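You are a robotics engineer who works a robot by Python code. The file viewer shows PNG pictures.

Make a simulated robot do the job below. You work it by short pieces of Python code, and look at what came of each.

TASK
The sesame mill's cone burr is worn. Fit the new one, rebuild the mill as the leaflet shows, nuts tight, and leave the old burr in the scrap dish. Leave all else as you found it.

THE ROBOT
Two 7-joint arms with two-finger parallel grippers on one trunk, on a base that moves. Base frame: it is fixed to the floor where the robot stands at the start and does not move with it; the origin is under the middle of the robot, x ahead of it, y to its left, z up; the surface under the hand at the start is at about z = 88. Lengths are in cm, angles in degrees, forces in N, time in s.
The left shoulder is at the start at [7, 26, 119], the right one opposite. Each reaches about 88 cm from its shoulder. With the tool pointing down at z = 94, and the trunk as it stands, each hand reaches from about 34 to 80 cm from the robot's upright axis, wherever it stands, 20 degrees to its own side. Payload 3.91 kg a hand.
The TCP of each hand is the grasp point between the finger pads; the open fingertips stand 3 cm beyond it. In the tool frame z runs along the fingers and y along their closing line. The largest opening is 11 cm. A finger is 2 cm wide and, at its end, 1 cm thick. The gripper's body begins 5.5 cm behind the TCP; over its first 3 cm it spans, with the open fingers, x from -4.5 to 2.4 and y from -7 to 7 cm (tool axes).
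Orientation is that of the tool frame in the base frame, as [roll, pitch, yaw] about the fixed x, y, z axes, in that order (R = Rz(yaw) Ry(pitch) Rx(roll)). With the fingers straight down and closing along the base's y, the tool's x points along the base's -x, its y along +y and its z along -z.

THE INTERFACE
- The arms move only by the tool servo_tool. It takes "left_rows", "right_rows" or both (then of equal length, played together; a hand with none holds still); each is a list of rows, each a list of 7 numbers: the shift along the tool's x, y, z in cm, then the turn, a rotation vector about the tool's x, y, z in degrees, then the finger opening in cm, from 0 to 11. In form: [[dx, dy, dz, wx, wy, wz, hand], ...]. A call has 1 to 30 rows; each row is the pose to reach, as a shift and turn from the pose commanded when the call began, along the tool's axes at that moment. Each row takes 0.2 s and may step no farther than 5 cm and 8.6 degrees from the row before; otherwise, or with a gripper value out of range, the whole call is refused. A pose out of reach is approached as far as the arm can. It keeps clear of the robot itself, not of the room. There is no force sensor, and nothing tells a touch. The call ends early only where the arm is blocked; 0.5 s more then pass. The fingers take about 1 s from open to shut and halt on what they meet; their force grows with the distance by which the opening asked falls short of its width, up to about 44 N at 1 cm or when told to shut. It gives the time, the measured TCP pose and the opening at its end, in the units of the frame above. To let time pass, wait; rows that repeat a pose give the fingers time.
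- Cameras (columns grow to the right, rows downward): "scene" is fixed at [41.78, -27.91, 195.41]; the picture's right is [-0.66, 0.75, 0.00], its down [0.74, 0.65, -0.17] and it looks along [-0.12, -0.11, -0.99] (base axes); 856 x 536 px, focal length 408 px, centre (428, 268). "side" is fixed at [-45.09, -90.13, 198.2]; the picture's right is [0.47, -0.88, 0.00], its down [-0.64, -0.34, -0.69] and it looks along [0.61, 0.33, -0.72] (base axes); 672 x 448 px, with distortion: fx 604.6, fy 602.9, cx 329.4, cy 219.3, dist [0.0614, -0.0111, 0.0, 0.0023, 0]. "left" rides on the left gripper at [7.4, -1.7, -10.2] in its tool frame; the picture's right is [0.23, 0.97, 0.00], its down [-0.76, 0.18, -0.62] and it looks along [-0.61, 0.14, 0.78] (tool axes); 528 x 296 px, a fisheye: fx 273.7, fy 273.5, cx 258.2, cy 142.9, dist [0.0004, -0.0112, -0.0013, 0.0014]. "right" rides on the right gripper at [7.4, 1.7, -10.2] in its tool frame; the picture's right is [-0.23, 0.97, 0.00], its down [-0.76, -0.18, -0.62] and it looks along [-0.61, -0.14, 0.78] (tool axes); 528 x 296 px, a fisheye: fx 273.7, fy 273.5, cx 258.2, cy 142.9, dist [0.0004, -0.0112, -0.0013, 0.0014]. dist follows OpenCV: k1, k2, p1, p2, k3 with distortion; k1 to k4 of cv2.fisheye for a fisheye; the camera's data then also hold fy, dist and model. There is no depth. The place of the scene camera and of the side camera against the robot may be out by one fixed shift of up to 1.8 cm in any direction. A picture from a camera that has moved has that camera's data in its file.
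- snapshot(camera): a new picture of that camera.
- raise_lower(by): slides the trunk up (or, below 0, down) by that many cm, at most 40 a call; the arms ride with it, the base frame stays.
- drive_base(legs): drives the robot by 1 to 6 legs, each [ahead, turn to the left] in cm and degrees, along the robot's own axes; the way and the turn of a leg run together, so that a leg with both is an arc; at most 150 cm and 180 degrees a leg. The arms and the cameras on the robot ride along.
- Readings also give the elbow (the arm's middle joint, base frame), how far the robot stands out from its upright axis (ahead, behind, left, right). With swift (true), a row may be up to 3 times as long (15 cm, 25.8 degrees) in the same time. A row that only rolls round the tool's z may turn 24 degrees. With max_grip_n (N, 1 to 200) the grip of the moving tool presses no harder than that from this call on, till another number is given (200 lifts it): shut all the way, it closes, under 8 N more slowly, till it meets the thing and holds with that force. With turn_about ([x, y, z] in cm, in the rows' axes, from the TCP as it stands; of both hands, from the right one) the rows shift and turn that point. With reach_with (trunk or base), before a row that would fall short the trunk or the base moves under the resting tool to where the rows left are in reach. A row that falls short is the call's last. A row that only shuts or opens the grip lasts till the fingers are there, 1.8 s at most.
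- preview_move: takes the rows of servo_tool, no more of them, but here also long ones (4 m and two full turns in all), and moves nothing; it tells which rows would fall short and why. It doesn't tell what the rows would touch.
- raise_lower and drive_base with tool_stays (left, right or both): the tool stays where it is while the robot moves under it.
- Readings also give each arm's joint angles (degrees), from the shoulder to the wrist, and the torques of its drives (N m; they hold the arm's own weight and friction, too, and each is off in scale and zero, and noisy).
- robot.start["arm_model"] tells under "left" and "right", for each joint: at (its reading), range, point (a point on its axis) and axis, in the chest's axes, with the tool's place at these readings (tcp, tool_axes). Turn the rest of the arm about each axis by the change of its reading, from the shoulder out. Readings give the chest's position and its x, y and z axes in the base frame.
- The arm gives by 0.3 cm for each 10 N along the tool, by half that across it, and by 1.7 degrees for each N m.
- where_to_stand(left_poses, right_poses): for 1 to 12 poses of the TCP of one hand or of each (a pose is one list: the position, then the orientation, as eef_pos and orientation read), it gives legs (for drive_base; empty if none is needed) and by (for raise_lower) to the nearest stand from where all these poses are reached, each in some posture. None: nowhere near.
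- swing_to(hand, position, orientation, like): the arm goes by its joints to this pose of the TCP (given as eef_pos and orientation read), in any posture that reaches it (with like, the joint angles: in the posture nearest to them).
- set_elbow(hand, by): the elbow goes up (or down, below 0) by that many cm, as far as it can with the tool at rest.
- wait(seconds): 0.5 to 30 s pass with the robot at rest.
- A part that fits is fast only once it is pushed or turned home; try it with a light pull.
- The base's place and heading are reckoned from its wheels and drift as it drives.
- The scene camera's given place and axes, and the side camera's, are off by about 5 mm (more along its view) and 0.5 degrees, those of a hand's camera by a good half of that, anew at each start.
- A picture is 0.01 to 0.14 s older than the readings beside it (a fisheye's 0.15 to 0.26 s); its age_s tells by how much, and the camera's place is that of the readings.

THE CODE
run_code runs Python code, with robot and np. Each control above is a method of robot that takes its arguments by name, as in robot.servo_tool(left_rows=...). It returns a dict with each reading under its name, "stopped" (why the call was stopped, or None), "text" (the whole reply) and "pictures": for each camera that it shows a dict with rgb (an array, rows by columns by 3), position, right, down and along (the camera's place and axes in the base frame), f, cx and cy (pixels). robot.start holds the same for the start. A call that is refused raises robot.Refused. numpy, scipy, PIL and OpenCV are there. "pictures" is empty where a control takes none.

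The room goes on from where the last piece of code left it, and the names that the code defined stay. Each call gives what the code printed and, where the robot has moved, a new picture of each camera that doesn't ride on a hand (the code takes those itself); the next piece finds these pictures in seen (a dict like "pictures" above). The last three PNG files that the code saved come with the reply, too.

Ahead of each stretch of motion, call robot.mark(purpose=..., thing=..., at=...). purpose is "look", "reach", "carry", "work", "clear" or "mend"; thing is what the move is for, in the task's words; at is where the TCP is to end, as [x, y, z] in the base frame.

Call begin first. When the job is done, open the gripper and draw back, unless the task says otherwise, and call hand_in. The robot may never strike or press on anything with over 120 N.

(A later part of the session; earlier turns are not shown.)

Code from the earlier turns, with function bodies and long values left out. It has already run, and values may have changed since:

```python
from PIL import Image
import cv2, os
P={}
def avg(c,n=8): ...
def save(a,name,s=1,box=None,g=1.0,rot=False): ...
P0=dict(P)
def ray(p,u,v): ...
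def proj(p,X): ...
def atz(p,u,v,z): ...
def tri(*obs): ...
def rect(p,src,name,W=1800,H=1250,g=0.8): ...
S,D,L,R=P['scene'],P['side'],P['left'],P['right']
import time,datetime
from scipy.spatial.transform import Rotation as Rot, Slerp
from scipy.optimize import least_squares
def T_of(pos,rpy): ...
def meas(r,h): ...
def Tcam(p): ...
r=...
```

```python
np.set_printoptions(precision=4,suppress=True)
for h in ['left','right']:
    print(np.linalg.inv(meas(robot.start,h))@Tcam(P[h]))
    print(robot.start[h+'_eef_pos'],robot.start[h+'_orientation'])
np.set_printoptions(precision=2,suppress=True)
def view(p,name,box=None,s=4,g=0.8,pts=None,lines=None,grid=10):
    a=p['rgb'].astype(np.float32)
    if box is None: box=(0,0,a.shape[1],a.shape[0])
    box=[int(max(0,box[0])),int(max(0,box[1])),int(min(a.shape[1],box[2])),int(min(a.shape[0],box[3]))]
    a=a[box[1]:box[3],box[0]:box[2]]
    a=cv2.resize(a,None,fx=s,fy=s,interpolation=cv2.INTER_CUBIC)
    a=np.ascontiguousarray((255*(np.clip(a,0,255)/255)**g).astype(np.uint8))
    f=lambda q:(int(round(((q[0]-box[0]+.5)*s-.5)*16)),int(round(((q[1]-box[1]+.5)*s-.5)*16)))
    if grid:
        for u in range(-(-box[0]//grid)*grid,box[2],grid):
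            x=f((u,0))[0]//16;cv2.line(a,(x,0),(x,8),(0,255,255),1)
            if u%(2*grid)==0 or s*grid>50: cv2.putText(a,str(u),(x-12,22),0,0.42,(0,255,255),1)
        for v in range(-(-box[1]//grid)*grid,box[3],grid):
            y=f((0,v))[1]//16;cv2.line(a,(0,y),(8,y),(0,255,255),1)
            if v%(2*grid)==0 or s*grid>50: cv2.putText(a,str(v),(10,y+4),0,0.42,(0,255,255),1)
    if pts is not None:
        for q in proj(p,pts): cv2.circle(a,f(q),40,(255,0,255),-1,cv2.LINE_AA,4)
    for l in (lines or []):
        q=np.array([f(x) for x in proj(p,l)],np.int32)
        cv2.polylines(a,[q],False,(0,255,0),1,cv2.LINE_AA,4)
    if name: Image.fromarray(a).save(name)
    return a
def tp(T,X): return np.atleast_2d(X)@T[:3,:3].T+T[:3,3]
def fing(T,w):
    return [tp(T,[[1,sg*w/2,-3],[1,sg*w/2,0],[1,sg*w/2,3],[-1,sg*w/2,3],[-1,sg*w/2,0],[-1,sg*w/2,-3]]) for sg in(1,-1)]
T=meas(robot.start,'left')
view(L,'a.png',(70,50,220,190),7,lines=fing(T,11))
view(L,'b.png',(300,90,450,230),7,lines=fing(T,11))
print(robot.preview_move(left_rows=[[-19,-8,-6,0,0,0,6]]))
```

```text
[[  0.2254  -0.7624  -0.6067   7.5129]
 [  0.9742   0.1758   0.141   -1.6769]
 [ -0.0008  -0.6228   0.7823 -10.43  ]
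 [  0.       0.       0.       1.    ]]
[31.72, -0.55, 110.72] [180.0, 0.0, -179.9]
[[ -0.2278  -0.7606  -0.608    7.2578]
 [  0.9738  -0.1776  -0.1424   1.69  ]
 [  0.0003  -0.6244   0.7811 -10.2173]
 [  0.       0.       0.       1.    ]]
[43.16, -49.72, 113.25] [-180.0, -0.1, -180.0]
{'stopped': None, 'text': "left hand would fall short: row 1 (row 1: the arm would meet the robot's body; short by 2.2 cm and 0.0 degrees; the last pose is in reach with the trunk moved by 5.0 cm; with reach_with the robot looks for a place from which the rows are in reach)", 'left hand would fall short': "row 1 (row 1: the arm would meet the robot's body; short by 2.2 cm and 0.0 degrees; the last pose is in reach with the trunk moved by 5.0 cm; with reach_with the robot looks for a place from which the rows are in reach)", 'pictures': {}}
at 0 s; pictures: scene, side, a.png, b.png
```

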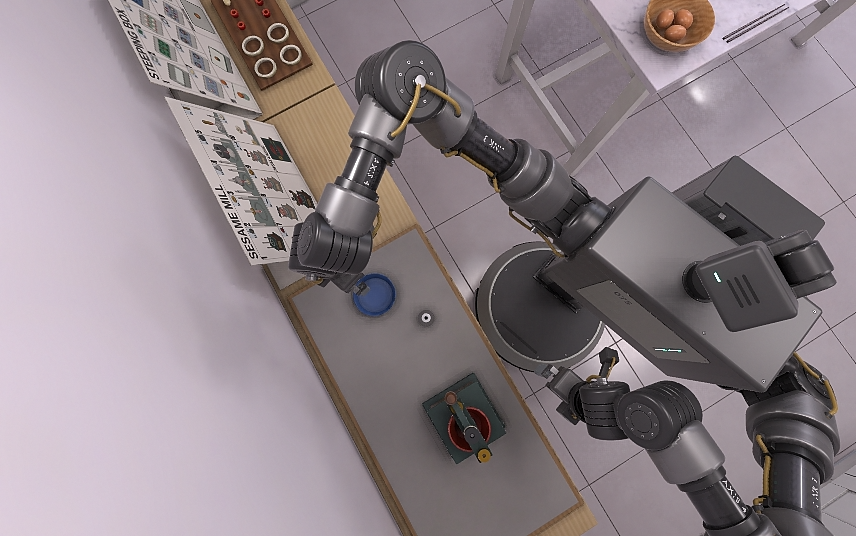

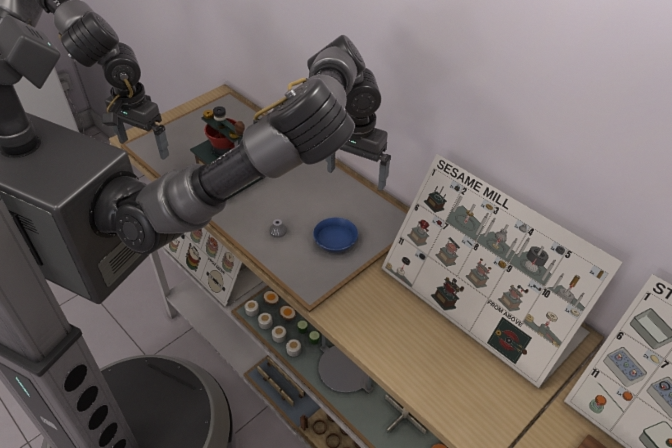

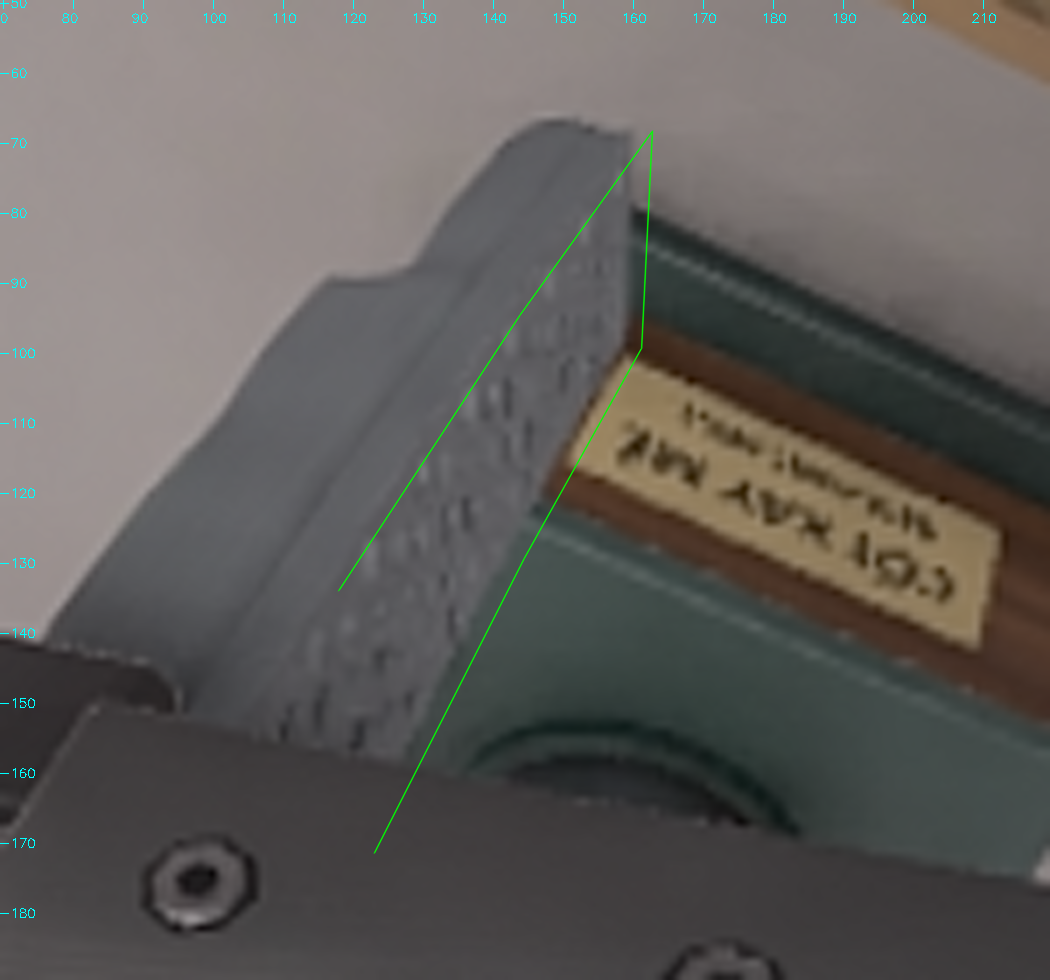

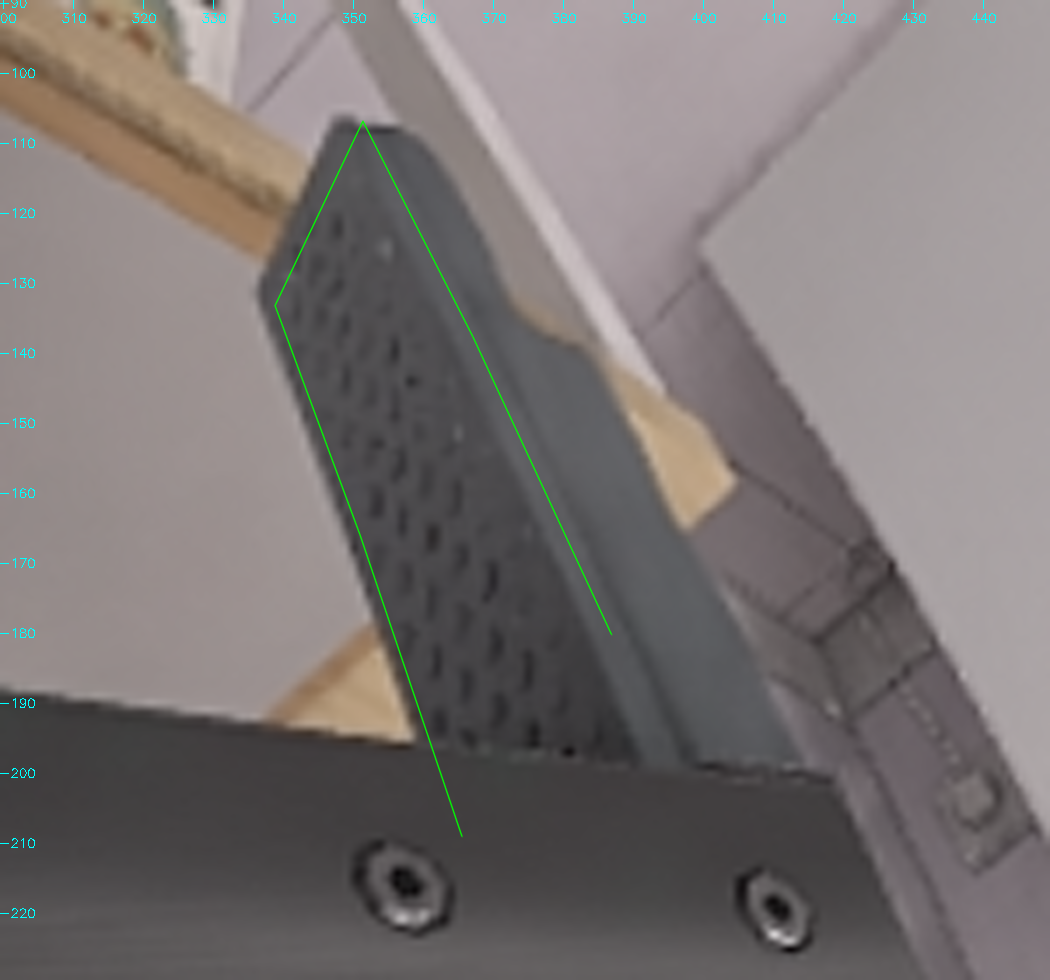

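```python
AM=robot.start['arm_model']
def fk(h,q,chest=np.array([0,0,118.88])):
    m=AM[h];Rm=np.eye(3);t=np.zeros(3);pts=[]
    for i in range(7):
        a=np.array(m['axis'][i]);a=a/np.linalg.norm(a);p=np.array(m['point'][i])
        pts.append(Rm@p+t+chest)
        Ri=Rot.from_rotvec(a*np.radians(q[i]-m['at'][i])).as_matrix()
        t=t+Rm@(p-Ri@p);Rm=Rm@Ri
    T=np.eye(4);T[:3,:3]=Rm@Rot.from_matrix(np.array(m['tool_axes']).T).as_matrix();T[:3,3]=Rm@np.array(m['tcp'])+t+chest
    return T,np.array(pts)
def ik(h,T,q0,dz=0,w=0.02):
    rg=np.array(AM[h]['range']);mid=rg.mean(1);hw=(rg[:,1]-rg[:,0])/2
    ch=np.array([0,0,118.88+dz])
    def f(q):
        A,_=fk(h,q,ch)
        return np.r_[A[:3,3]-T[:3,3],20*Rot.from_matrix(A[:3,:3].T@T[:3,:3]).as_rotvec(),w*((q-mid)/hw)[:6]**3,0.0003*(q-q0)]
    s=least_squares(f,np.clip(q0,rg[:,0]+.1,rg[:,1]-.1),bounds=(rg[:,0],rg[:,1]))
    return s.x,np.linalg.norm(s.fun[:6]),fk(h,s.x,ch)[1][3]
def pose(p,az,tilt=0):
    # az: azimuth of the tool's +x (camera side); tilt: fingers swing toward that side, camera on top
    a=np.radians(az);t=np.radians(tilt);hh=np.array([np.cos(a),np.sin(a),0]);dn=np.array([0,0,-1.])
    z=np.cos(t)*dn+np.sin(t)*hh;x=-np.sin(t)*dn+np.cos(t)*hh
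    T=np.eye(4);T[:3,0]=x;T[:3,1]=np.cross(z,x);T[:3,2]=z;T[:3,3]=p;return T
U0=-18.6
uu=np.array([np.cos(np.radians(U0)),np.sin(np.radians(U0)),0]);vv=np.array([-uu[1],uu[0],0])
M0=np.array([50.7,-8.4,0])
def mp(u,v,z): return M0+u*uu+v*vv+np.array([0,0,z])
for h in ['right','left']:
  for dz in [0,10,18]:
    print(h,dz)
    sg=-1 if h=='right' else 1
    for n,T in [('top',pose(mp(0,0,111),U0)),('hi',pose(mp(0,0,120),U0)),('nutL',pose(mp(0,5.5,107),U0)),('tilt',pose(mp(0,0,100),U0,45)),('tilthi',pose(mp(0,0,114),U0,45)),('tab',pose(mp(10,sg*18,91),U0)),('tab2',pose(mp(-8,sg*18,91),U0))]:
        q0=np.array(AM[h]['at']);q0[6]=0
        q,e,el=ik(h,T,q0,dz);print('  ',n,q.round(0),round(e,2),el.round(0))
```

```text
right 0
   top [-65. 147.  88. 114. -72.  20.  17.] 8.59 [ 37. -44. 133.]
   hi [-54. 147.  88. 110. -72.  30.  17.] 9.4 [ 34. -44. 138.]
   nutL [-66. 147.  80. 115. -58.  15.  18.] 12.02 [ 38. -44. 132.]
   tilt [-66. 147.  68. 133. -59. -30.  14.] 12.34 [ 38. -44. 131.]
   tilthi [-60. 147.  90. 132. -79. -13.  20.] 11.17 [ 36. -44. 135.]
   tab [-66. 147.  45. 103. -52.  12.  -5.] 1.61 [ 38. -45. 130.]
   tab2 [-66. 147.  51. 137. -56.  -4.  25.] 1.2 [ 38. -45. 131.]
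right 10
   top [-66. 147.  72. 118. -57.  12.  17.] 8.95 [ 38. -44. 142.]
   hi [-66. 147.  88. 114. -71.  19.  17.] 8.54 [ 38. -44. 142.]
   nutL [-66. 147.  64. 118. -44.   7.  16.] 13.4 [ 38. -44. 141.]
   tilt [-66. 147.  47. 132. -34. -39.  -0.] 14.84 [ 38. -45. 140.]
   tilthi [-66. 147.  77. 133. -68. -25.  18.] 11.76 [ 38. -44. 142.]
   tab [-66. 147.  26. 107. -28.   4.  -5.] 6.72 [ 38. -45. 140.]
   tab2 [-66. 147.  26. 133. -28. -12.   7.] 6.2 [ 38. -45. 140.]
right 18
   top [-66. 147.  58. 119. -44.   5.  14.] 10.75 [ 38. -44. 149.]
   hi [-66. 147.  74. 117. -59.  13.  17.] 8.82 [ 38. -44. 150.]
   nutL [-66. 147.  52. 120. -33.   2.  12.] 15.97 [ 38. -45. 149.]
   tilt [-66. 147.  36. 131. -21. -37.  -8.] 18.34 [ 38. -45. 148.]
   tilthi [-66. 147.  59. 133. -49. -35.   9.] 13.13 [ 38. -44. 149.]
   tab [-66. 147.  17. 109. -16.   0.  -7.] 12.62 [ 38. -46. 147.]
   tab2 [-66. 147.  15. 130. -16. -12.  -1.] 12.1 [ 38. -46. 147.]
left 0
   top [ 129.  -17. -118.   72.  -63.   48.  -18.] 0.0 [ 35.  12. 140.]
   hi [ 141.  -20. -128.   65.  -55.   66.  -19.] 0.0 [ 30.  11. 145.]
   nutL [ 124.   -9. -117.   79.  -64.   38.  -20.] 0.0 [ 39.  17. 138.]
   tilt [ 114.  -12. -113.  110.  -67.  -31.   14.] 0.0 [ 41.  15. 133.]
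   tilthi [ 131.   -7. -104.  109.  -65.  -12.   10.] 0.0 [ 35.  19. 143.]
   tab [ 101.  -12. -139.   47.  -55.   42.  -42.] 0.0 [ 43.  16. 124.]
   tab2 [ 106.   13. -117.  106.  -63.    8.  -18.] 0.0 [ 43.  32. 128.]
left 10
   top [ 117.  -16. -116.   76.  -63.   33.  -15.] 0.0 [ 39.  13. 144.]
   hi [ 128.  -17. -117.   72.  -63.   46.  -17.] 0.0 [ 36.  13. 150.]
   nutL [ 111.   -9. -117.   81.  -63.   26.  -18.] 0.0 [ 42.  18. 141.]
   tilt [  98.  -13. -117.  104.  -67.  -44.    9.] 0.0 [ 43.  15. 133.]
   tilthi [ 120.  -11. -110.  111.  -66.  -25.   14.] 0.0 [ 39.  16. 146.]
   tab [  89.  -15. -147.   37.  -47.   41.  -40.] 0.0 [ 43.  15. 126.]
   tab2 [  93.   12. -120.   98.  -61.   -1.  -23.] 0.0 [ 45.  31. 129.]
left 18
   top [ 106.  -16. -117.   74.  -63.   23.  -16.] 0.0 [ 41.  13. 145.]
   hi [ 118.  -16. -116.   75.  -63.   34.  -15.] 0.0 [ 39.  13. 152.]
   nutL [ 101.   -9. -118.   78.  -63.   17.  -20.] 0.0 [ 43.  17. 143.]
   tilt [  83.  -10. -117.   96.  -61.  -54.   -5.] 0.0 [ 43.  17. 131.]
   tilthi [ 108.  -13. -115.  108.  -67.  -36.   14.] 0.0 [ 42.  15. 147.]
   tab [  75.  -17. -147.   19.  -48.   39.  -48.] 1.06 [ 41.  13. 125.]
   tab2 [  82.   10. -121.   89.  -58.   -7.  -30.] 0.0 [ 44.  30. 130.]
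at 0 s; pictures: none, as the robot has not moved
```

```python
def Rz4(a):
    T=np.eye(4);T[:3,:3]=Rot.from_euler('z',a,degrees=True).as_matrix();return T
for th in [-19,-25,-30]:
  for dz in [4,10]:
    print(th,dz)
    for n,T in [('top',pose(mp(0,0,111),U0)),('hi',pose(mp(0,0,122),U0)),('nutL',pose(mp(0,5.5,107),U0)),('nutR',pose(mp(0,-5.5,107),U0)),('tilt',pose(mp(0,0,100),U0,45)),('tilthi',pose(mp(0,0,116),U0,45)),('tab',pose(mp(14,18,91),U0)),('tab2',pose(mp(-8,24,91),U0)),('tab3',pose(mp(-5,-16,91),U0)),('burr',pose([37.5,-30,92.5],-60,45)),('dish',pose([42,-44,93],-60,45))]:
        q0=np.array(AM['left']['at']);q0[6]=0
        q,e,el=ik('left',Rz4(-th)@T,q0,dz);print('  ',n,q.round(0),round(e,2),el.round(0))
for n,(u,v,z) in dict(t1=(660,92,75),t2=(592,0,75),leg=(503,78,0),leg2=(565,175,0),edge=(597,522,88),edge2=(410,205,88)).items(): print(n,atz(S,u,v,z))
```

```text
-19 4
   top [ 124.   10. -114.   99.  -67.   30.   -1.] 0.0 [ 39.  30. 143.]
   hi [ 137.    7. -118.   91.  -69.   47.   -8.] 0.0 [ 34.  28. 150.]
   nutL [ 120.   17. -116.  105.  -67.   24.   -4.] 0.0 [ 40.  35. 140.]
   nutR [ 119.    2. -114.   94.  -65.   27.    3.] 0.0 [ 41.  25. 140.]
   tilt [ 115.   -5. -128.  127.  -73.  -37.   44.] 0.0 [ 42.  20. 137.]
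   tilthi [ 136.    5. -115.  129.  -70.  -14.   31.] 0.0 [ 34.  27. 149.]
   tab [  98.   18. -127.   63.  -62.   22.  -41.] 0.0 [ 44.  35. 126.]
   tab2 [ 101.   48. -120.  122.  -68.   -5.  -18.] 0.0 [ 34.  52. 127.]
   tab3 [  98.  -14. -114.   84.  -64.   11.    9.] 0.0 [ 43.  14. 127.]
   burr [  90.  -12. -111.  103.  -52.  -47.  -25.] 0.0 [ 43.  15. 122.]
   dish [ 79. -23. -98.  63. -44. -36. -60.] 0.0 [ 40.   8. 116.]
-19 10
   top [ 117.   10. -115.  101.  -65.   22.    1.] 0.0 [ 41.  30. 145.]
   hi [ 130.    9. -115.   96.  -68.   37.   -3.] 0.0 [ 37.  29. 152.]
   nutL [ 113.   17. -117.  105.  -65.   16.   -3.] 0.0 [ 42.  35. 142.]
   nutR [ 112.    2. -115.   94.  -65.   20.    3.] 0.0 [ 43.  24. 142.]
   tilt [ 106.   -7. -132.  122.  -75.  -44.   45.] 0.0 [ 43.  19. 137.]
   tilthi [ 129.    1. -120.  130.  -71.  -23.   37.] 0.0 [ 37.  24. 151.]
   tab [  91.   17. -126.   58.  -59.   19.  -43.] 0.0 [ 44.  34. 128.]
   tab2 [  92.   47. -119.  117.  -64.  -11.  -23.] 0.0 [ 35.  52. 128.]
   tab3 [  90.  -15. -116.   79.  -64.    5.    5.] 0.0 [ 43.  14. 128.]
   burr [  82.  -11. -116.   98.  -41.  -51.  -36.] 0.0 [ 43.  16. 122.]
   dish [  71.  -23. -100.   57.  -35.  -37.  -71.] 0.0 [ 39.   8. 117.]
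-25 4
   top [ 125.   18. -115.  107.  -68.   28.    4.] 0.0 [ 38.  35. 143.]
   hi [ 139.   15. -118.   98.  -70.   44.   -4.] 0.0 [ 33.  33. 150.]
   nutL [ 122.   25. -117.  112.  -68.   22.    1.] 0.0 [ 38.  40. 140.]
   nutR [ 119.   10. -114.  102.  -66.   25.    7.] 0.0 [ 40.  30. 140.]
   tilt [ 117.   -4. -133.  133.  -74.  -38.   54.] 0.0 [ 41.  21. 138.]
   tilthi [ 138.    9. -118.  135.  -72.  -14.   38.] 0.0 [ 33.  29. 150.]
   tab [  99.   29. -125.   73.  -63.   16.  -38.] 0.0 [ 41.  42. 127.]
   tab2 [ 102.   57. -120.  128.  -70.   -7.  -16.] 0.0 [ 29.  56. 126.]
   tab3 [  99.   -7. -115.   92.  -64.    8.   15.] 0.0 [ 44.  19. 127.]
   burr [  91.   -8. -113.  108.  -57.  -50.  -16.] 0.0 [ 44.  18. 123.]
   dish [  89.  -19. -112.   71.  -42.  -31.  -39.] 0.0 [ 42.  11. 121.]
-25 10
   top [ 118.   18. -115.  108.  -66.   20.    5.] 0.0 [ 40.  35. 145.]
   hi [ 131.   17. -115.  104.  -69.   35.    1.] 0.0 [ 36.  34. 152.]
   nutL [ 114.   25. -117.  112.  -67.   13.    1.] 0.0 [ 40.  40. 142.]
   nutR [ 112.   10. -115.  102.  -65.   17.    8.] 0.0 [ 42.  30. 142.]
   tilt [ 107.   -7. -138.  128.  -77.  -45.   57.] 0.0 [ 43.  20. 138.]
   tilthi [ 131.    4. -124.  137.  -72.  -24.   45.] 0.0 [ 37.  26. 153.]
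   tab [  92.   28. -123.   68.  -60.   13.  -41.] 0.0 [ 42.  41. 128.]
   tab2 [  91.   56. -119.  122.  -65.  -14.  -21.] 0.0 [ 30.  56. 128.]
   tab3 [  91.   -7. -116.   87.  -64.    2.   11.] 0.0 [ 44.  18. 128.]
   burr [  83.   -7. -117.  103.  -46.  -55.  -29.] 0.0 [ 44.  19. 123.]
   dish [  81.  -20. -116.   66.  -35.  -33.  -46.] 0.0 [ 41.  11. 122.]
-30 4
   top [ 126.   24. -115.  112.  -69.   27.    7.] 0.0 [ 36.  39. 143.]
   hi [ 140.   21. -118.  104.  -72.   43.   -0.] 0.0 [ 31.  37. 150.]
   nutL [ 123.   32. -118.  118.  -69.   20.    4.] 0.0 [ 36.  44. 140.]
   nutR [ 120.   16. -114.  108.  -67.   23.   11.] 0.0 [ 40.  34. 140.]
   tilt [ 118.   -4. -138.  139.  -75.  -39.   64.] 0.0 [ 41.  21. 138.]
   tilthi [ 141.   12. -121.  140.  -72.  -13.   43.] 0.0 [ 32.  31. 151.]
   tab [ 100.   38. -124.   80.  -64.   12.  -37.] 0.0 [ 38.  47. 127.]
   tab2 [ 102.   66. -120.  132.  -72.   -9.  -15.] 0.0 [ 25.  59. 125.]
   tab3 [  99.   -1. -115.   98.  -64.    6.   19.] 0.0 [ 45.  23. 128.]
   burr [  93.   -6. -115.  112.  -61.  -51.   -6.] 0.0 [ 44.  20. 124.]
   dish [  91.  -14. -113.   78.  -44.  -34.  -34.] 0.0 [ 43.  14. 122.]
-30 10
   top [ 119.   24. -116.  114.  -67.   19.    9.] 0.0 [ 39.  39. 145.]
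   hi [ 133.   23. -116.  109.  -70.   34.    5.] 0.0 [ 34.  38. 152.]
   nutL [ 115.   32. -118.  118.  -68.   12.    4.] 0.0 [ 38.  44. 142.]
   nutR [ 113.   16. -115.  108.  -66.   15.   12.] 0.0 [ 42.  34. 142.]
   tilt [ 108.   -7. -143.  133.  -78.  -46.   68.] 0.0 [ 43.  19. 138.]
   tilthi [ 133.    5. -127.  142.  -72.  -24.   52.] 0.0 [ 36.  27. 154.]
   tab [  92.   37. -122.   75.  -61.    9.  -39.] 0.0 [ 39.  47. 128.]
   tab2 [  89.   64. -118.  126.  -66.  -16.  -21.] 0.0 [ 26.  59. 127.]
   tab3 [  91.   -1. -117.   93.  -63.   -0.   15.] 0.0 [ 45.  22. 128.]
   burr [  83.   -3. -117.  107.  -51.  -57.  -21.] 0.0 [ 44.  21. 123.]
   dish [  83.  -14. -116.   72.  -37.  -36.  -41.] 0.0 [ 43.  14. 123.]
t1 [-66.02 -22.99  75.  ]
t2 [-78.43 -60.11  75.  ]
leg [-85.13 -86.81   0.  ]
leg2 [-64.25 -28.97   0.  ]
edge [48.07 32.01 88.  ]
edge2 [ 18.37 -55.04  88.  ]
at 0 s; pictures: none, as the robot has not moved
```

```python
TL=tri((S,251,265),(D,436.5,153.5));TR=tri((S,165,97),(D,622.5,262));BR=tri((S,274,125),(D,538.5,388))
print(TL,TR,BR)
TLp,TRp,BRp=TL[0],TR[0],BR[0];BLp=TLp+BRp-TRp;print(BLp)
G=np.array([TLp+a*(TRp-TLp)+b*(BLp-TLp) for a in np.linspace(0,1,40) for b in np.linspace(0,1,40)])
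TRh=meas(robot.start,'right')
hp=tp(TRh,[[x,y,z] for x in(-1,1) for y in(-7,7) for z in(3,0)]+[[x,y,-5.5] for x in(-4.5,2.4) for y in(-7,7)])
for th in range(0,-30,-5):
    q=tp(Rz4(th),hp);print(th,np.linalg.norm(q[:,None]-G[None],axis=2).min().round(1))
for n,T in [('top',pose(mp(0,0,111),U0)),('hi',pose(mp(0,0,122),U0)),('tilthi',pose(mp(0,0,116),U0,45)),('tab',pose(mp(14,18,91),U0)),('dish',pose([42,-44,93],-60,45))]:
    q0=np.array(AM['left']['at']);q0[6]=0
    q,e,el=ik('left',Rz4(22)@T,q0,0);print('  ',n,q.round(0),round(e,2),el.round(0))
```

```text
(array([ 54.41, -63.63, 114.59]), [0.39, 0.39]) (array([  40.81, -103.27,  115.17]), [0.36, 0.36]) (array([ 26.29, -98.57,  89.39]), [0.24, 0.24])
[ 39.89 -58.92  88.81]
0 8.7
-5 11.2
-10 14.7
-15 18.5
-20 22.5
-25 25.9
   top [ 130.   13. -115.  101.  -68.   35.   -1.] 0.0 [ 37.  32. 142.]
   hi [ 143.    8. -121.   90.  -70.   52.  -11.] 0.0 [ 31.  29. 148.]
   tilthi [ 141.   10. -113.  130.  -71.   -8.   30.] 0.0 [ 32.  30. 147.]
   tab [ 104.   24. -126.   71.  -64.   22.  -39.] 0.0 [ 42.  39. 125.]
   dish [  94.  -22. -110.   70.  -45.  -27.  -38.] 0.0 [ 41.   9. 120.]
at 0 s; pictures: none, as the robot has not moved
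```

```python
robot.mark(purpose='reach',thing='top nut of the sesame mill',at=[50.7,-8.4,111.3])
r=robot.drive_base(legs=[[0,-23]])
print(r['text'])
rlast=r
L1=avg('left',6);print({k:v for k,v in L1.items() if k!='rgb'})
view(L1,'a.png',s=2.5,pts=[[38.6,-31.28,91.7],[46.47,-0.11,96.57],[41.04,-13.25,89],[45.78,1.06,89]],grid=20)
```

```text
t: 1.8
left_eef_pos: [29.08, -12.46, 110.96]
left_orientation: [-180.0, 0.0, 157.6]
left_gripper_width: 11.0
left_joint angles: [126.7, 0.5, -87.2, 123.7, -69.8, 31.5, -140.0]
left_joint torques: [13.81, 4.72, 6.45, -4.37, 0.24, -0.04, -0.13]
left_elbow: [43.04, 7.19, 141.76]
right_eef_pos: [20.96, -62.44, 113.29]
right_orientation: [180.0, 0.0, 157.4]
right_gripper_width: 10.97
right_joint angles: [-19.8, 132.4, 18.9, 105.0, -71.5, 36.0, 125.8]
right_joint torques: [16.9, 10.68, 5.7, -3.81, 0.08, -0.28, -0.09]
right_elbow: [-3.2, -56.29, 142.85]
trunk travel left (down, up): [-70.0, 24.0]
robot x, y, heading: [-0.18, -0.1, -22.8]
stands out: [48.6, 28.4, 32.3, 61.4]
chest position: [0.04, -0.04, 118.9]
chest axes: [[0.9233, -0.384, -0.0005], [0.384, 0.9233, -0.0007], [0.0008, 0.0005, 1.0]]
{'position': array([ 21.6 , -11.28, 121.26]), 'right': array([ 0.16,  0.99, -0.  ]), 'down': array([ 0.77, -0.13,  0.62]), 'along': array([ 0.61, -0.1 , -0.78]), 'f': 273.7, 'cx': 258.2, 'cy': 142.9, 'fy': 273.5, 'dist': array([ 0.  , -0.01, -0.  ,  0.  ]), 'model': 'fisheye', 'age_s': 0.24}
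at 2 s; pictures: scene, side, a.png
```

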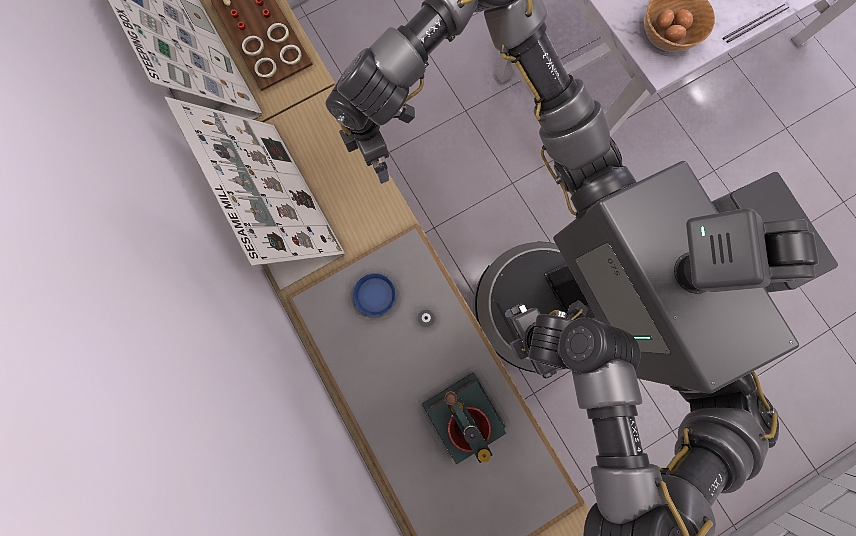

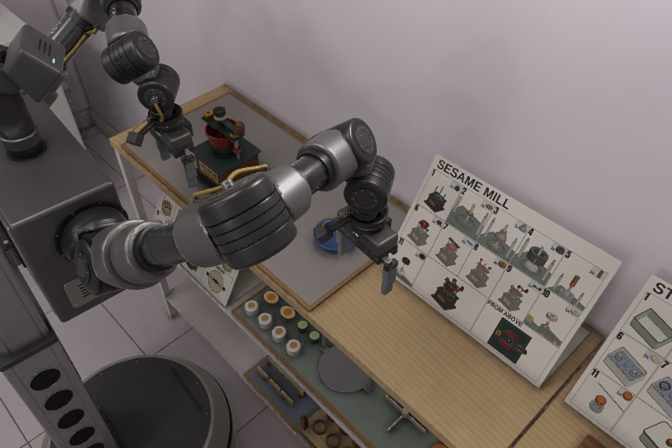

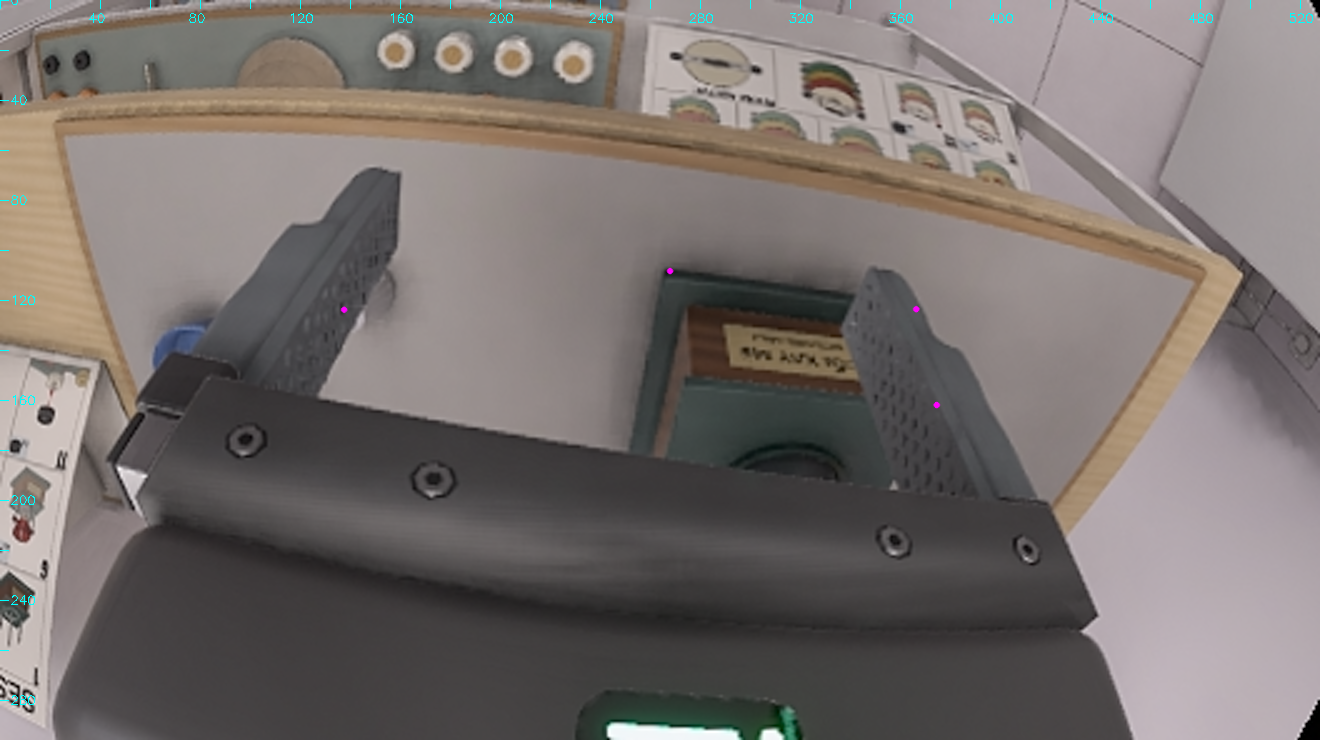

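```python
Xg=np.eye(4);Xg[:3,:3]=Rot.from_matrix((np.linalg.inv(meas(robot.start,'left'))@Tcam(P0['left']))[:3,:3]).as_matrix();Xg[:3,3]=[7.4,-1.7,-10.2]
print((Tcam(L1)@np.linalg.inv(Xg))[:3,3], np.linalg.inv(meas(rlast,'left'))@Tcam(L1))
class St: pass
st=St()
st.T=Tcam(L1)@np.linalg.inv(Xg); st.T[:3,:3]=Rot.from_matrix(st.T[:3,:3]).as_matrix(); st.w=11.0; st.log=[]; st.r=rlast
def az_of(T): return np.degrees(np.arctan2(T[1,0],T[0,0]))
def send(Ts,ws,quiet=False,**kw):
    out=None
    for k in range(0,len(Ts),30):
        inv=np.linalg.inv(st.T);rows=[];prev=np.zeros(3)
        for T,w in zip(Ts[k:k+30],ws[k:k+30]):
            A=inv@T;rv=Rot.from_matrix(A[:3,:3]).as_rotvec(degrees=True);n=np.linalg.norm(rv)
            if n>1e-6:
                alt=rv*(n-360)/n
                if np.linalg.norm(alt-prev)<np.linalg.norm(rv-prev): rv=alt
            prev=rv;rows.append([float(x) for x in np.r_[A[:3,3],rv,w]])
        out=robot.servo_tool(left_rows=rows,**kw)
        st.T=Ts[k:k+30][-1].copy();st.w=ws[k:k+30][-1];st.r=out
        st.log.append((st.T.copy(),out))
        if out['stopped']: print('STOPPED',out['text']);break
    if not quiet: rep()
    return out
def rep():
    r=st.r;M=meas(r,'left');E=Rot.from_matrix(st.T[:3,:3].T@M[:3,:3]).as_rotvec(degrees=True)
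    print('t',r['t'],'cmd',st.T[:3,3],'az %.1f'%az_of(st.T),'err',M[:3,3]-st.T[:3,3],'rot',E,'w',r['left_gripper_width'],'q',r['left_joint angles'],'tq',r['left_joint torques'])
def plan(wps,v=4.0,acc=1.6,rv=8.0,blend=3.0,vend=None,T0=None,w0=None):
    # wps: list of (T,w); smooth path with rounded corners, sampled per row
    Ts=[st.T if T0 is None else T0]+[x[0] for x in wps];ws=[st.w if w0 is None else w0]+[x[1] for x in wps]
    Rs=Rot.from_matrix([T[:3,:3] for T in Ts]);Ps=np.array([T[:3,3] for T in Ts])
    ln=[max(np.linalg.norm(Ps[i+1]-Ps[i]),np.degrees((Rs[i].inv()*Rs[i+1]).magnitude())*v/rv,1e-3) for i in range(len(wps))]
    s=np.r_[0,np.cumsum(ln)];sl=Slerp(s,Rs)
    lin=lambda x:np.array([np.interp(x,s,Ps[:,j]) for j in range(3)])
    def P_(x):
        for i in range(1,len(s)-1):
            b=min(blend,ln[i-1]/2,ln[i]/2)
            if abs(x-s[i])<b:
                t=(x-s[i]+b)/(2*b);return (1-t)**2*lin(s[i]-b)+2*t*(1-t)*Ps[i]+t*t*lin(s[i]+b)
        return lin(x)
    xs=np.linspace(0,s[-1],2001);xm=(xs[1:]+xs[:-1])/2
    vel=np.minimum(v,np.minimum(np.sqrt(2*acc*xm),np.sqrt(2*(vend or acc)*(s[-1]-xm))))
    tt=np.r_[0,np.cumsum(np.diff(xs)/vel)];n=max(1,int(np.ceil(tt[-1])))
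    oT=[];ow=[]
    for x in np.interp(np.arange(1,n+1)/n*tt[-1],tt,xs):
        x=min(x,s[-1]);T=np.eye(4);T[:3,:3]=sl(x).as_matrix();T[:3,3]=P_(x);oT.append(T);ow.append(float(np.interp(x,s,ws)))
    return oT,ow
def go(wps,kw={},**k):
    Ts,ws=plan(wps,**k);return send(Ts,ws,**kw)
def prev(T):
    A=np.linalg.inv(st.T)@T
    return robot.preview_move(left_rows=[[float(x) for x in np.r_[A[:3,3],Rot.from_matrix(A[:3,:3]).as_rotvec(degrees=True),st.w]]])['text']
V={}
def shot(name,n=5):
    p=avg('left',n);p['Tcmd']=st.T.copy();p['Tm']=meas(st.r,'left');p['w']=st.r['left_gripper_width'];V[name]=p
    A=Tcam(p)@np.linalg.inv(Xg)
    print(name,'camTCP-cmd',A[:3,3]-st.T[:3,3],'rot',Rot.from_matrix(st.T[:3,:3].T@A[:3,:3]).as_rotvec(degrees=True))
    return p
L1['Tcmd']=st.T.copy();L1['w']=11;V['L1']=L1
Ta=pose([43,-8.6,117],176)
print(prev(Ta))
go([(Ta,7.0)])
p=shot('a1')
view(p,'a.png',s=2.5,pts=[[50.72,-8.39,109.32],[52.52,-3.14,105.58],[48.1,-16.36,109.74],[46.47,-0.11,96.57],[41.04,-13.25,89],[45.78,1.06,89]],grid=20)
```

```text
[ 29.08 -12.55 111.05] [[  0.23  -0.76  -0.61   7.37]
 [  0.97   0.18   0.14  -1.76]
 [  0.    -0.62   0.78 -10.3 ]
 [  0.     0.     0.     1.  ]]
every row is in reach
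t 4.3 cmd [ 43.   -8.6 117. ] az 176.0 err [-0.08 -0.09 -0.03] rot [-0.  -0.   0.2] w 7.07 q [138.1, 13.0, -107.1, 110.2, -67.7, 41.8, -153.2] tq [14.99, 2.72, 5.2, -5.72, 0.1, -0.05, -0.19]
a1 camTCP-cmd [-0.16  0.    0.1 ] rot [ 0.01 -0.1   0.03]
at 4 s; pictures: scene, side, a.png
```

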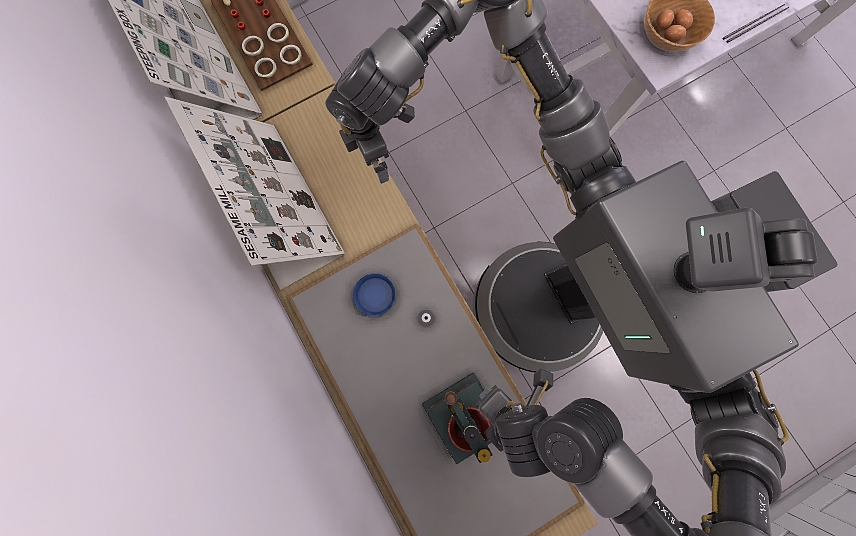

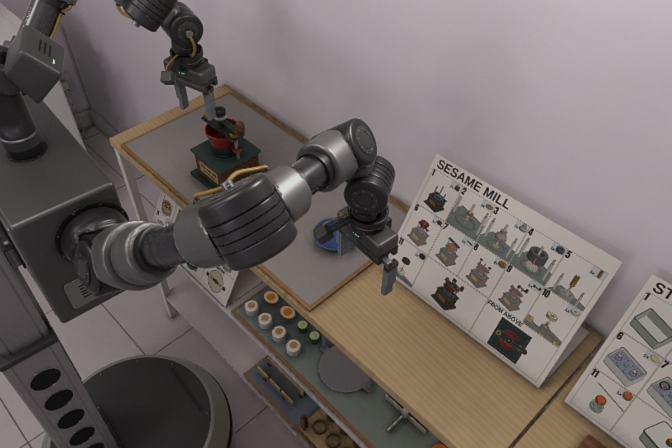

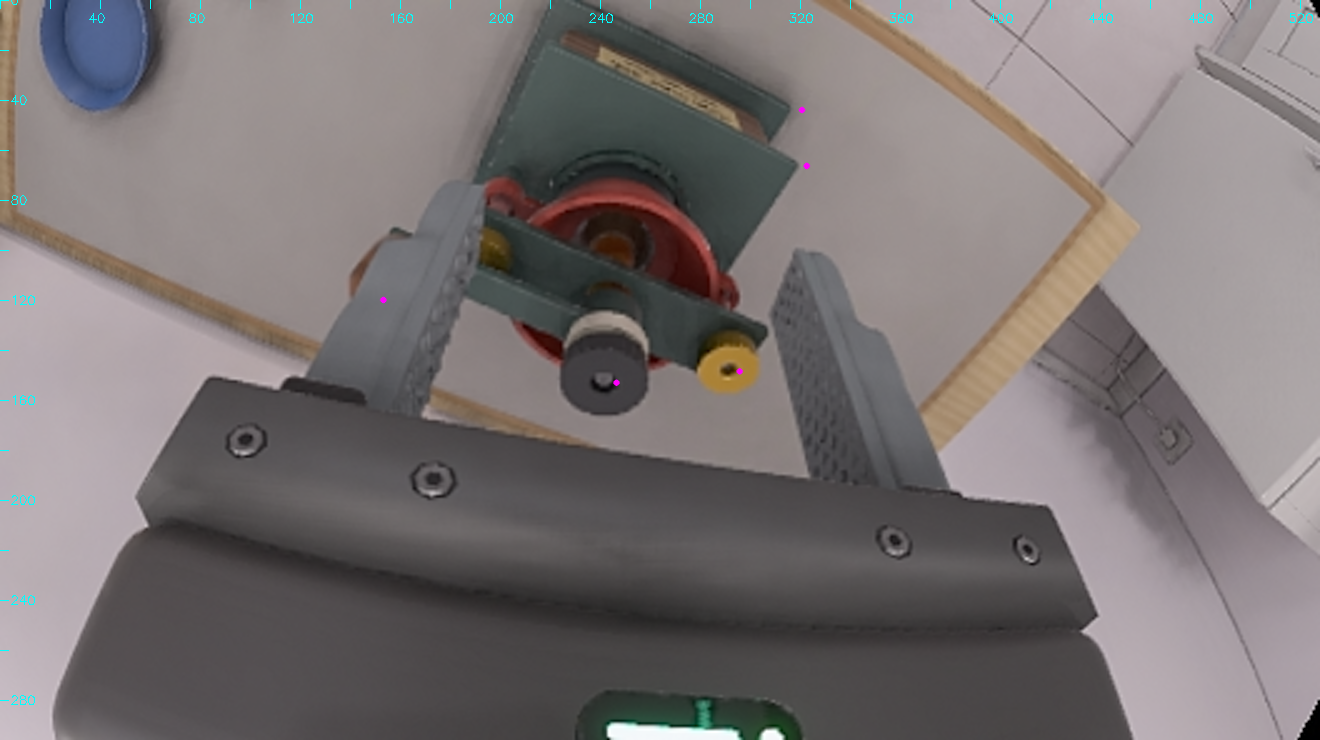

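```python
view(V['a1'],'a.png',(170,50,330,175),9,g=0.65)
view(V['a1'],'b.png',(180,0,340,110),8,g=0.7)
D1=avg('side');S1=avg('scene')
view(D1,'c.png',(180,95,275,195),12,g=0.65)
```

```text
at 4 s; pictures: a.png, b.png, c.png
```

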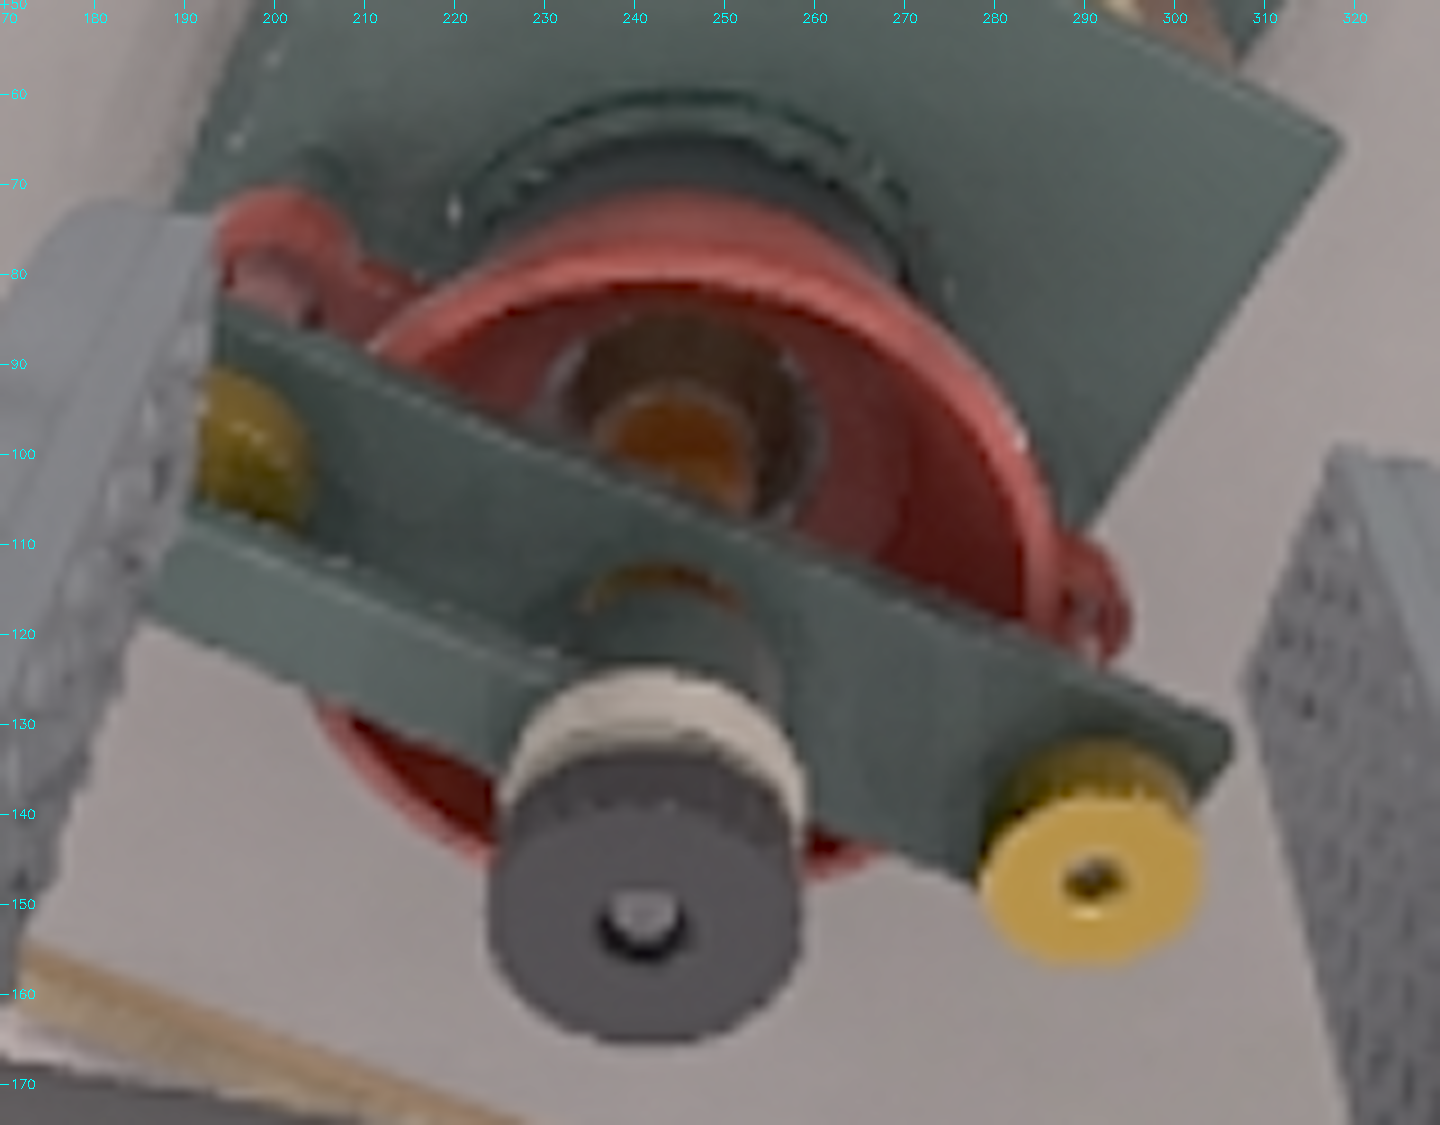

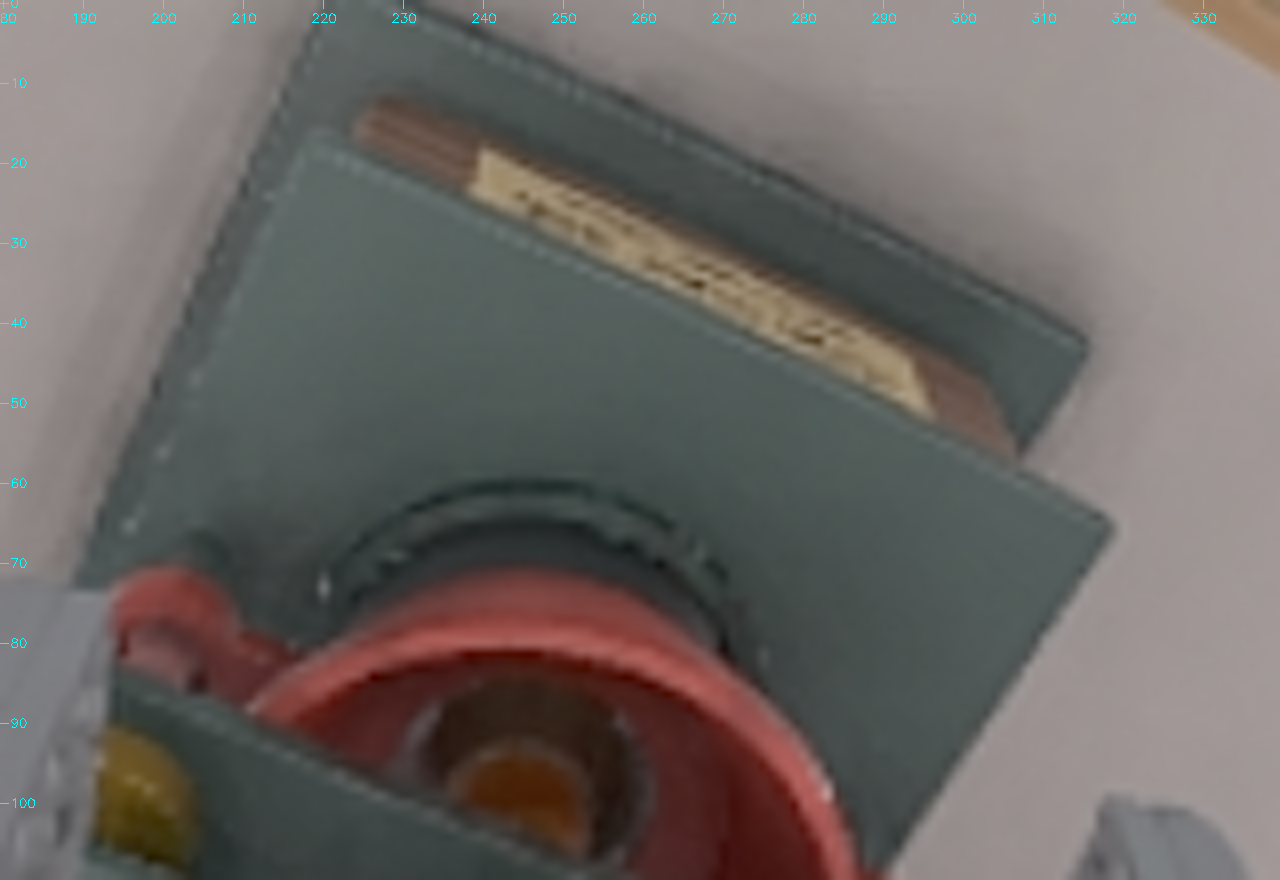

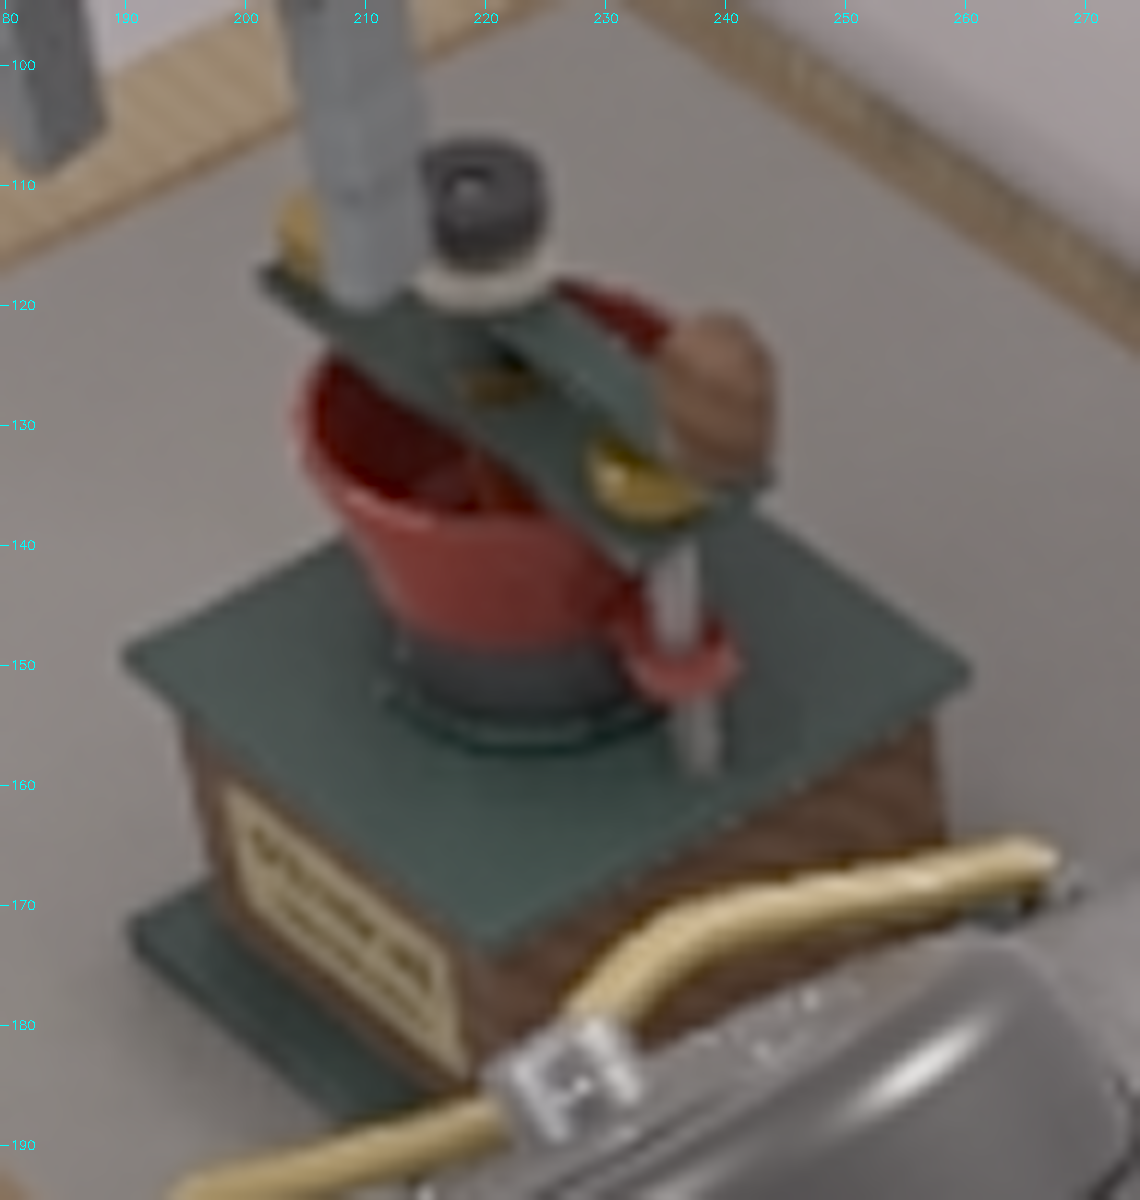

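```python
def dT(x):
    T=np.eye(4);T[:3,:3]=Rot.from_rotvec(x[3:6],degrees=True).as_matrix();T[:3,3]=x[:3];return T
def cam_at(p,Tc):
    q=dict(p);q['right'],q['down'],q['along'],q['position']=Tc[:3,0],Tc[:3,1],Tc[:3,2],Tc[:3,3];return q
def Xof(x):
    X=Xg.copy();X[:3,3]=X[:3,3]+x[:3];X[:3,:3]=Rot.from_rotvec(x[3:6],degrees=True).as_matrix()@Xg[:3,:3];return X
FOBS=[(1,-1,11,159.6,68.6),(-1,-1,11,159.3,98.3),(1,1,11,348.3,106.3),(-1,1,11,336.3,131.3),(1,-1,7.03,193.5,73.3),(1,1,7.03,318,99),(-1,1,7.03,307.2,125.5)]
def fres(x,hw,dz,dw):
    c=cam_at(L1,Xof(x))
    return np.concatenate([proj(c,[sx*hw,sy*(w+dw)/2,3+dz])[0]-[u,v] for sx,sy,w,u,v in FOBS])
s=least_squares(lambda x:np.r_[fres(x,1+x[6],x[7],x[8])/0.5,x[:3]/0.25,x[3:6]/0.3,x[6]/0.05,x[7]/0.05,x[8]/0.05],np.zeros(9))
print(s.x,s.fun[:14]*.5)
xc=s.x[:6].copy()
def C(p): return cam_at(p,p['Tcmd']@Xof(xc))
c=C(V['a1'])
for z in [109,109.3,109.6]: print(atz(c,241.1,152.0,z))
print(tri((c,241.1,152.0),(S,472.1-.5,435.6-.5),(D,218.7,109.7)))
print('corner',tri((c,318.3,65.5),(D1,190,149.2)),tri((c,218.7,17.3),(C(L1),275.5,151.5)))
```

```text
[ 0.15  0.2  -0.27 -0.05 -0.07  0.13 -0.04  0.01  0.02] [ 0.1  -0.24 -0.82 -0.19  0.03 -0.17  0.12  0.3   0.75  0.55 -0.18 -0.27
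 -0.02  0.05]
[ 51.19  -8.6  109.  ]
[ 50.93  -8.61 109.3 ]
[ 50.67  -8.63 109.6 ]
(array([ 50.6 ,  -8.57, 109.64]), [0.07, 0.04, 0.07])
corner (array([46.44, -0.39, 96.97]), [0.07, 0.07]) (array([ 42.47, -12.66,  96.99]), [0.17, 0.17])
at 4 s; pictures: none, as the robot has not moved
```

```python
robot.mark(purpose='reach',thing='top nut',at=[50.65,-8.6,111.5])
go([(pose([50.65,-8.6,114.3],172),5.0)])
p=shot('a2')
def circ(c,r,n=60,a0=0,a1=360):
    a=np.radians(np.linspace(a0,a1,n));return np.array(c)+r*np.stack([np.cos(a),np.sin(a),0*a],-1)
view(C(p),'a.png',(170,0,330,140),8,g=0.65,lines=[circ([50.65,-8.6,109.6],1.5)]+fing(st.T,5))
```

```text
t 6.0 cmd [ 50.65  -8.6  114.3 ] az 172.0 err [-0.08 -0.11 -0.17] rot [-0.4  0.1 -0.1] w 5.02 q [133.9, 12.3, -116.6, 98.9, -68.1, 39.8, -171.4] tq [17.86, 1.56, 5.78, -4.91, 0.15, -0.03, -0.09]
a2 camTCP-cmd [-0.09 -0.16  0.01] rot [-0.34 -0.08 -0.07]
at 6 s; pictures: scene, side, a.png
```

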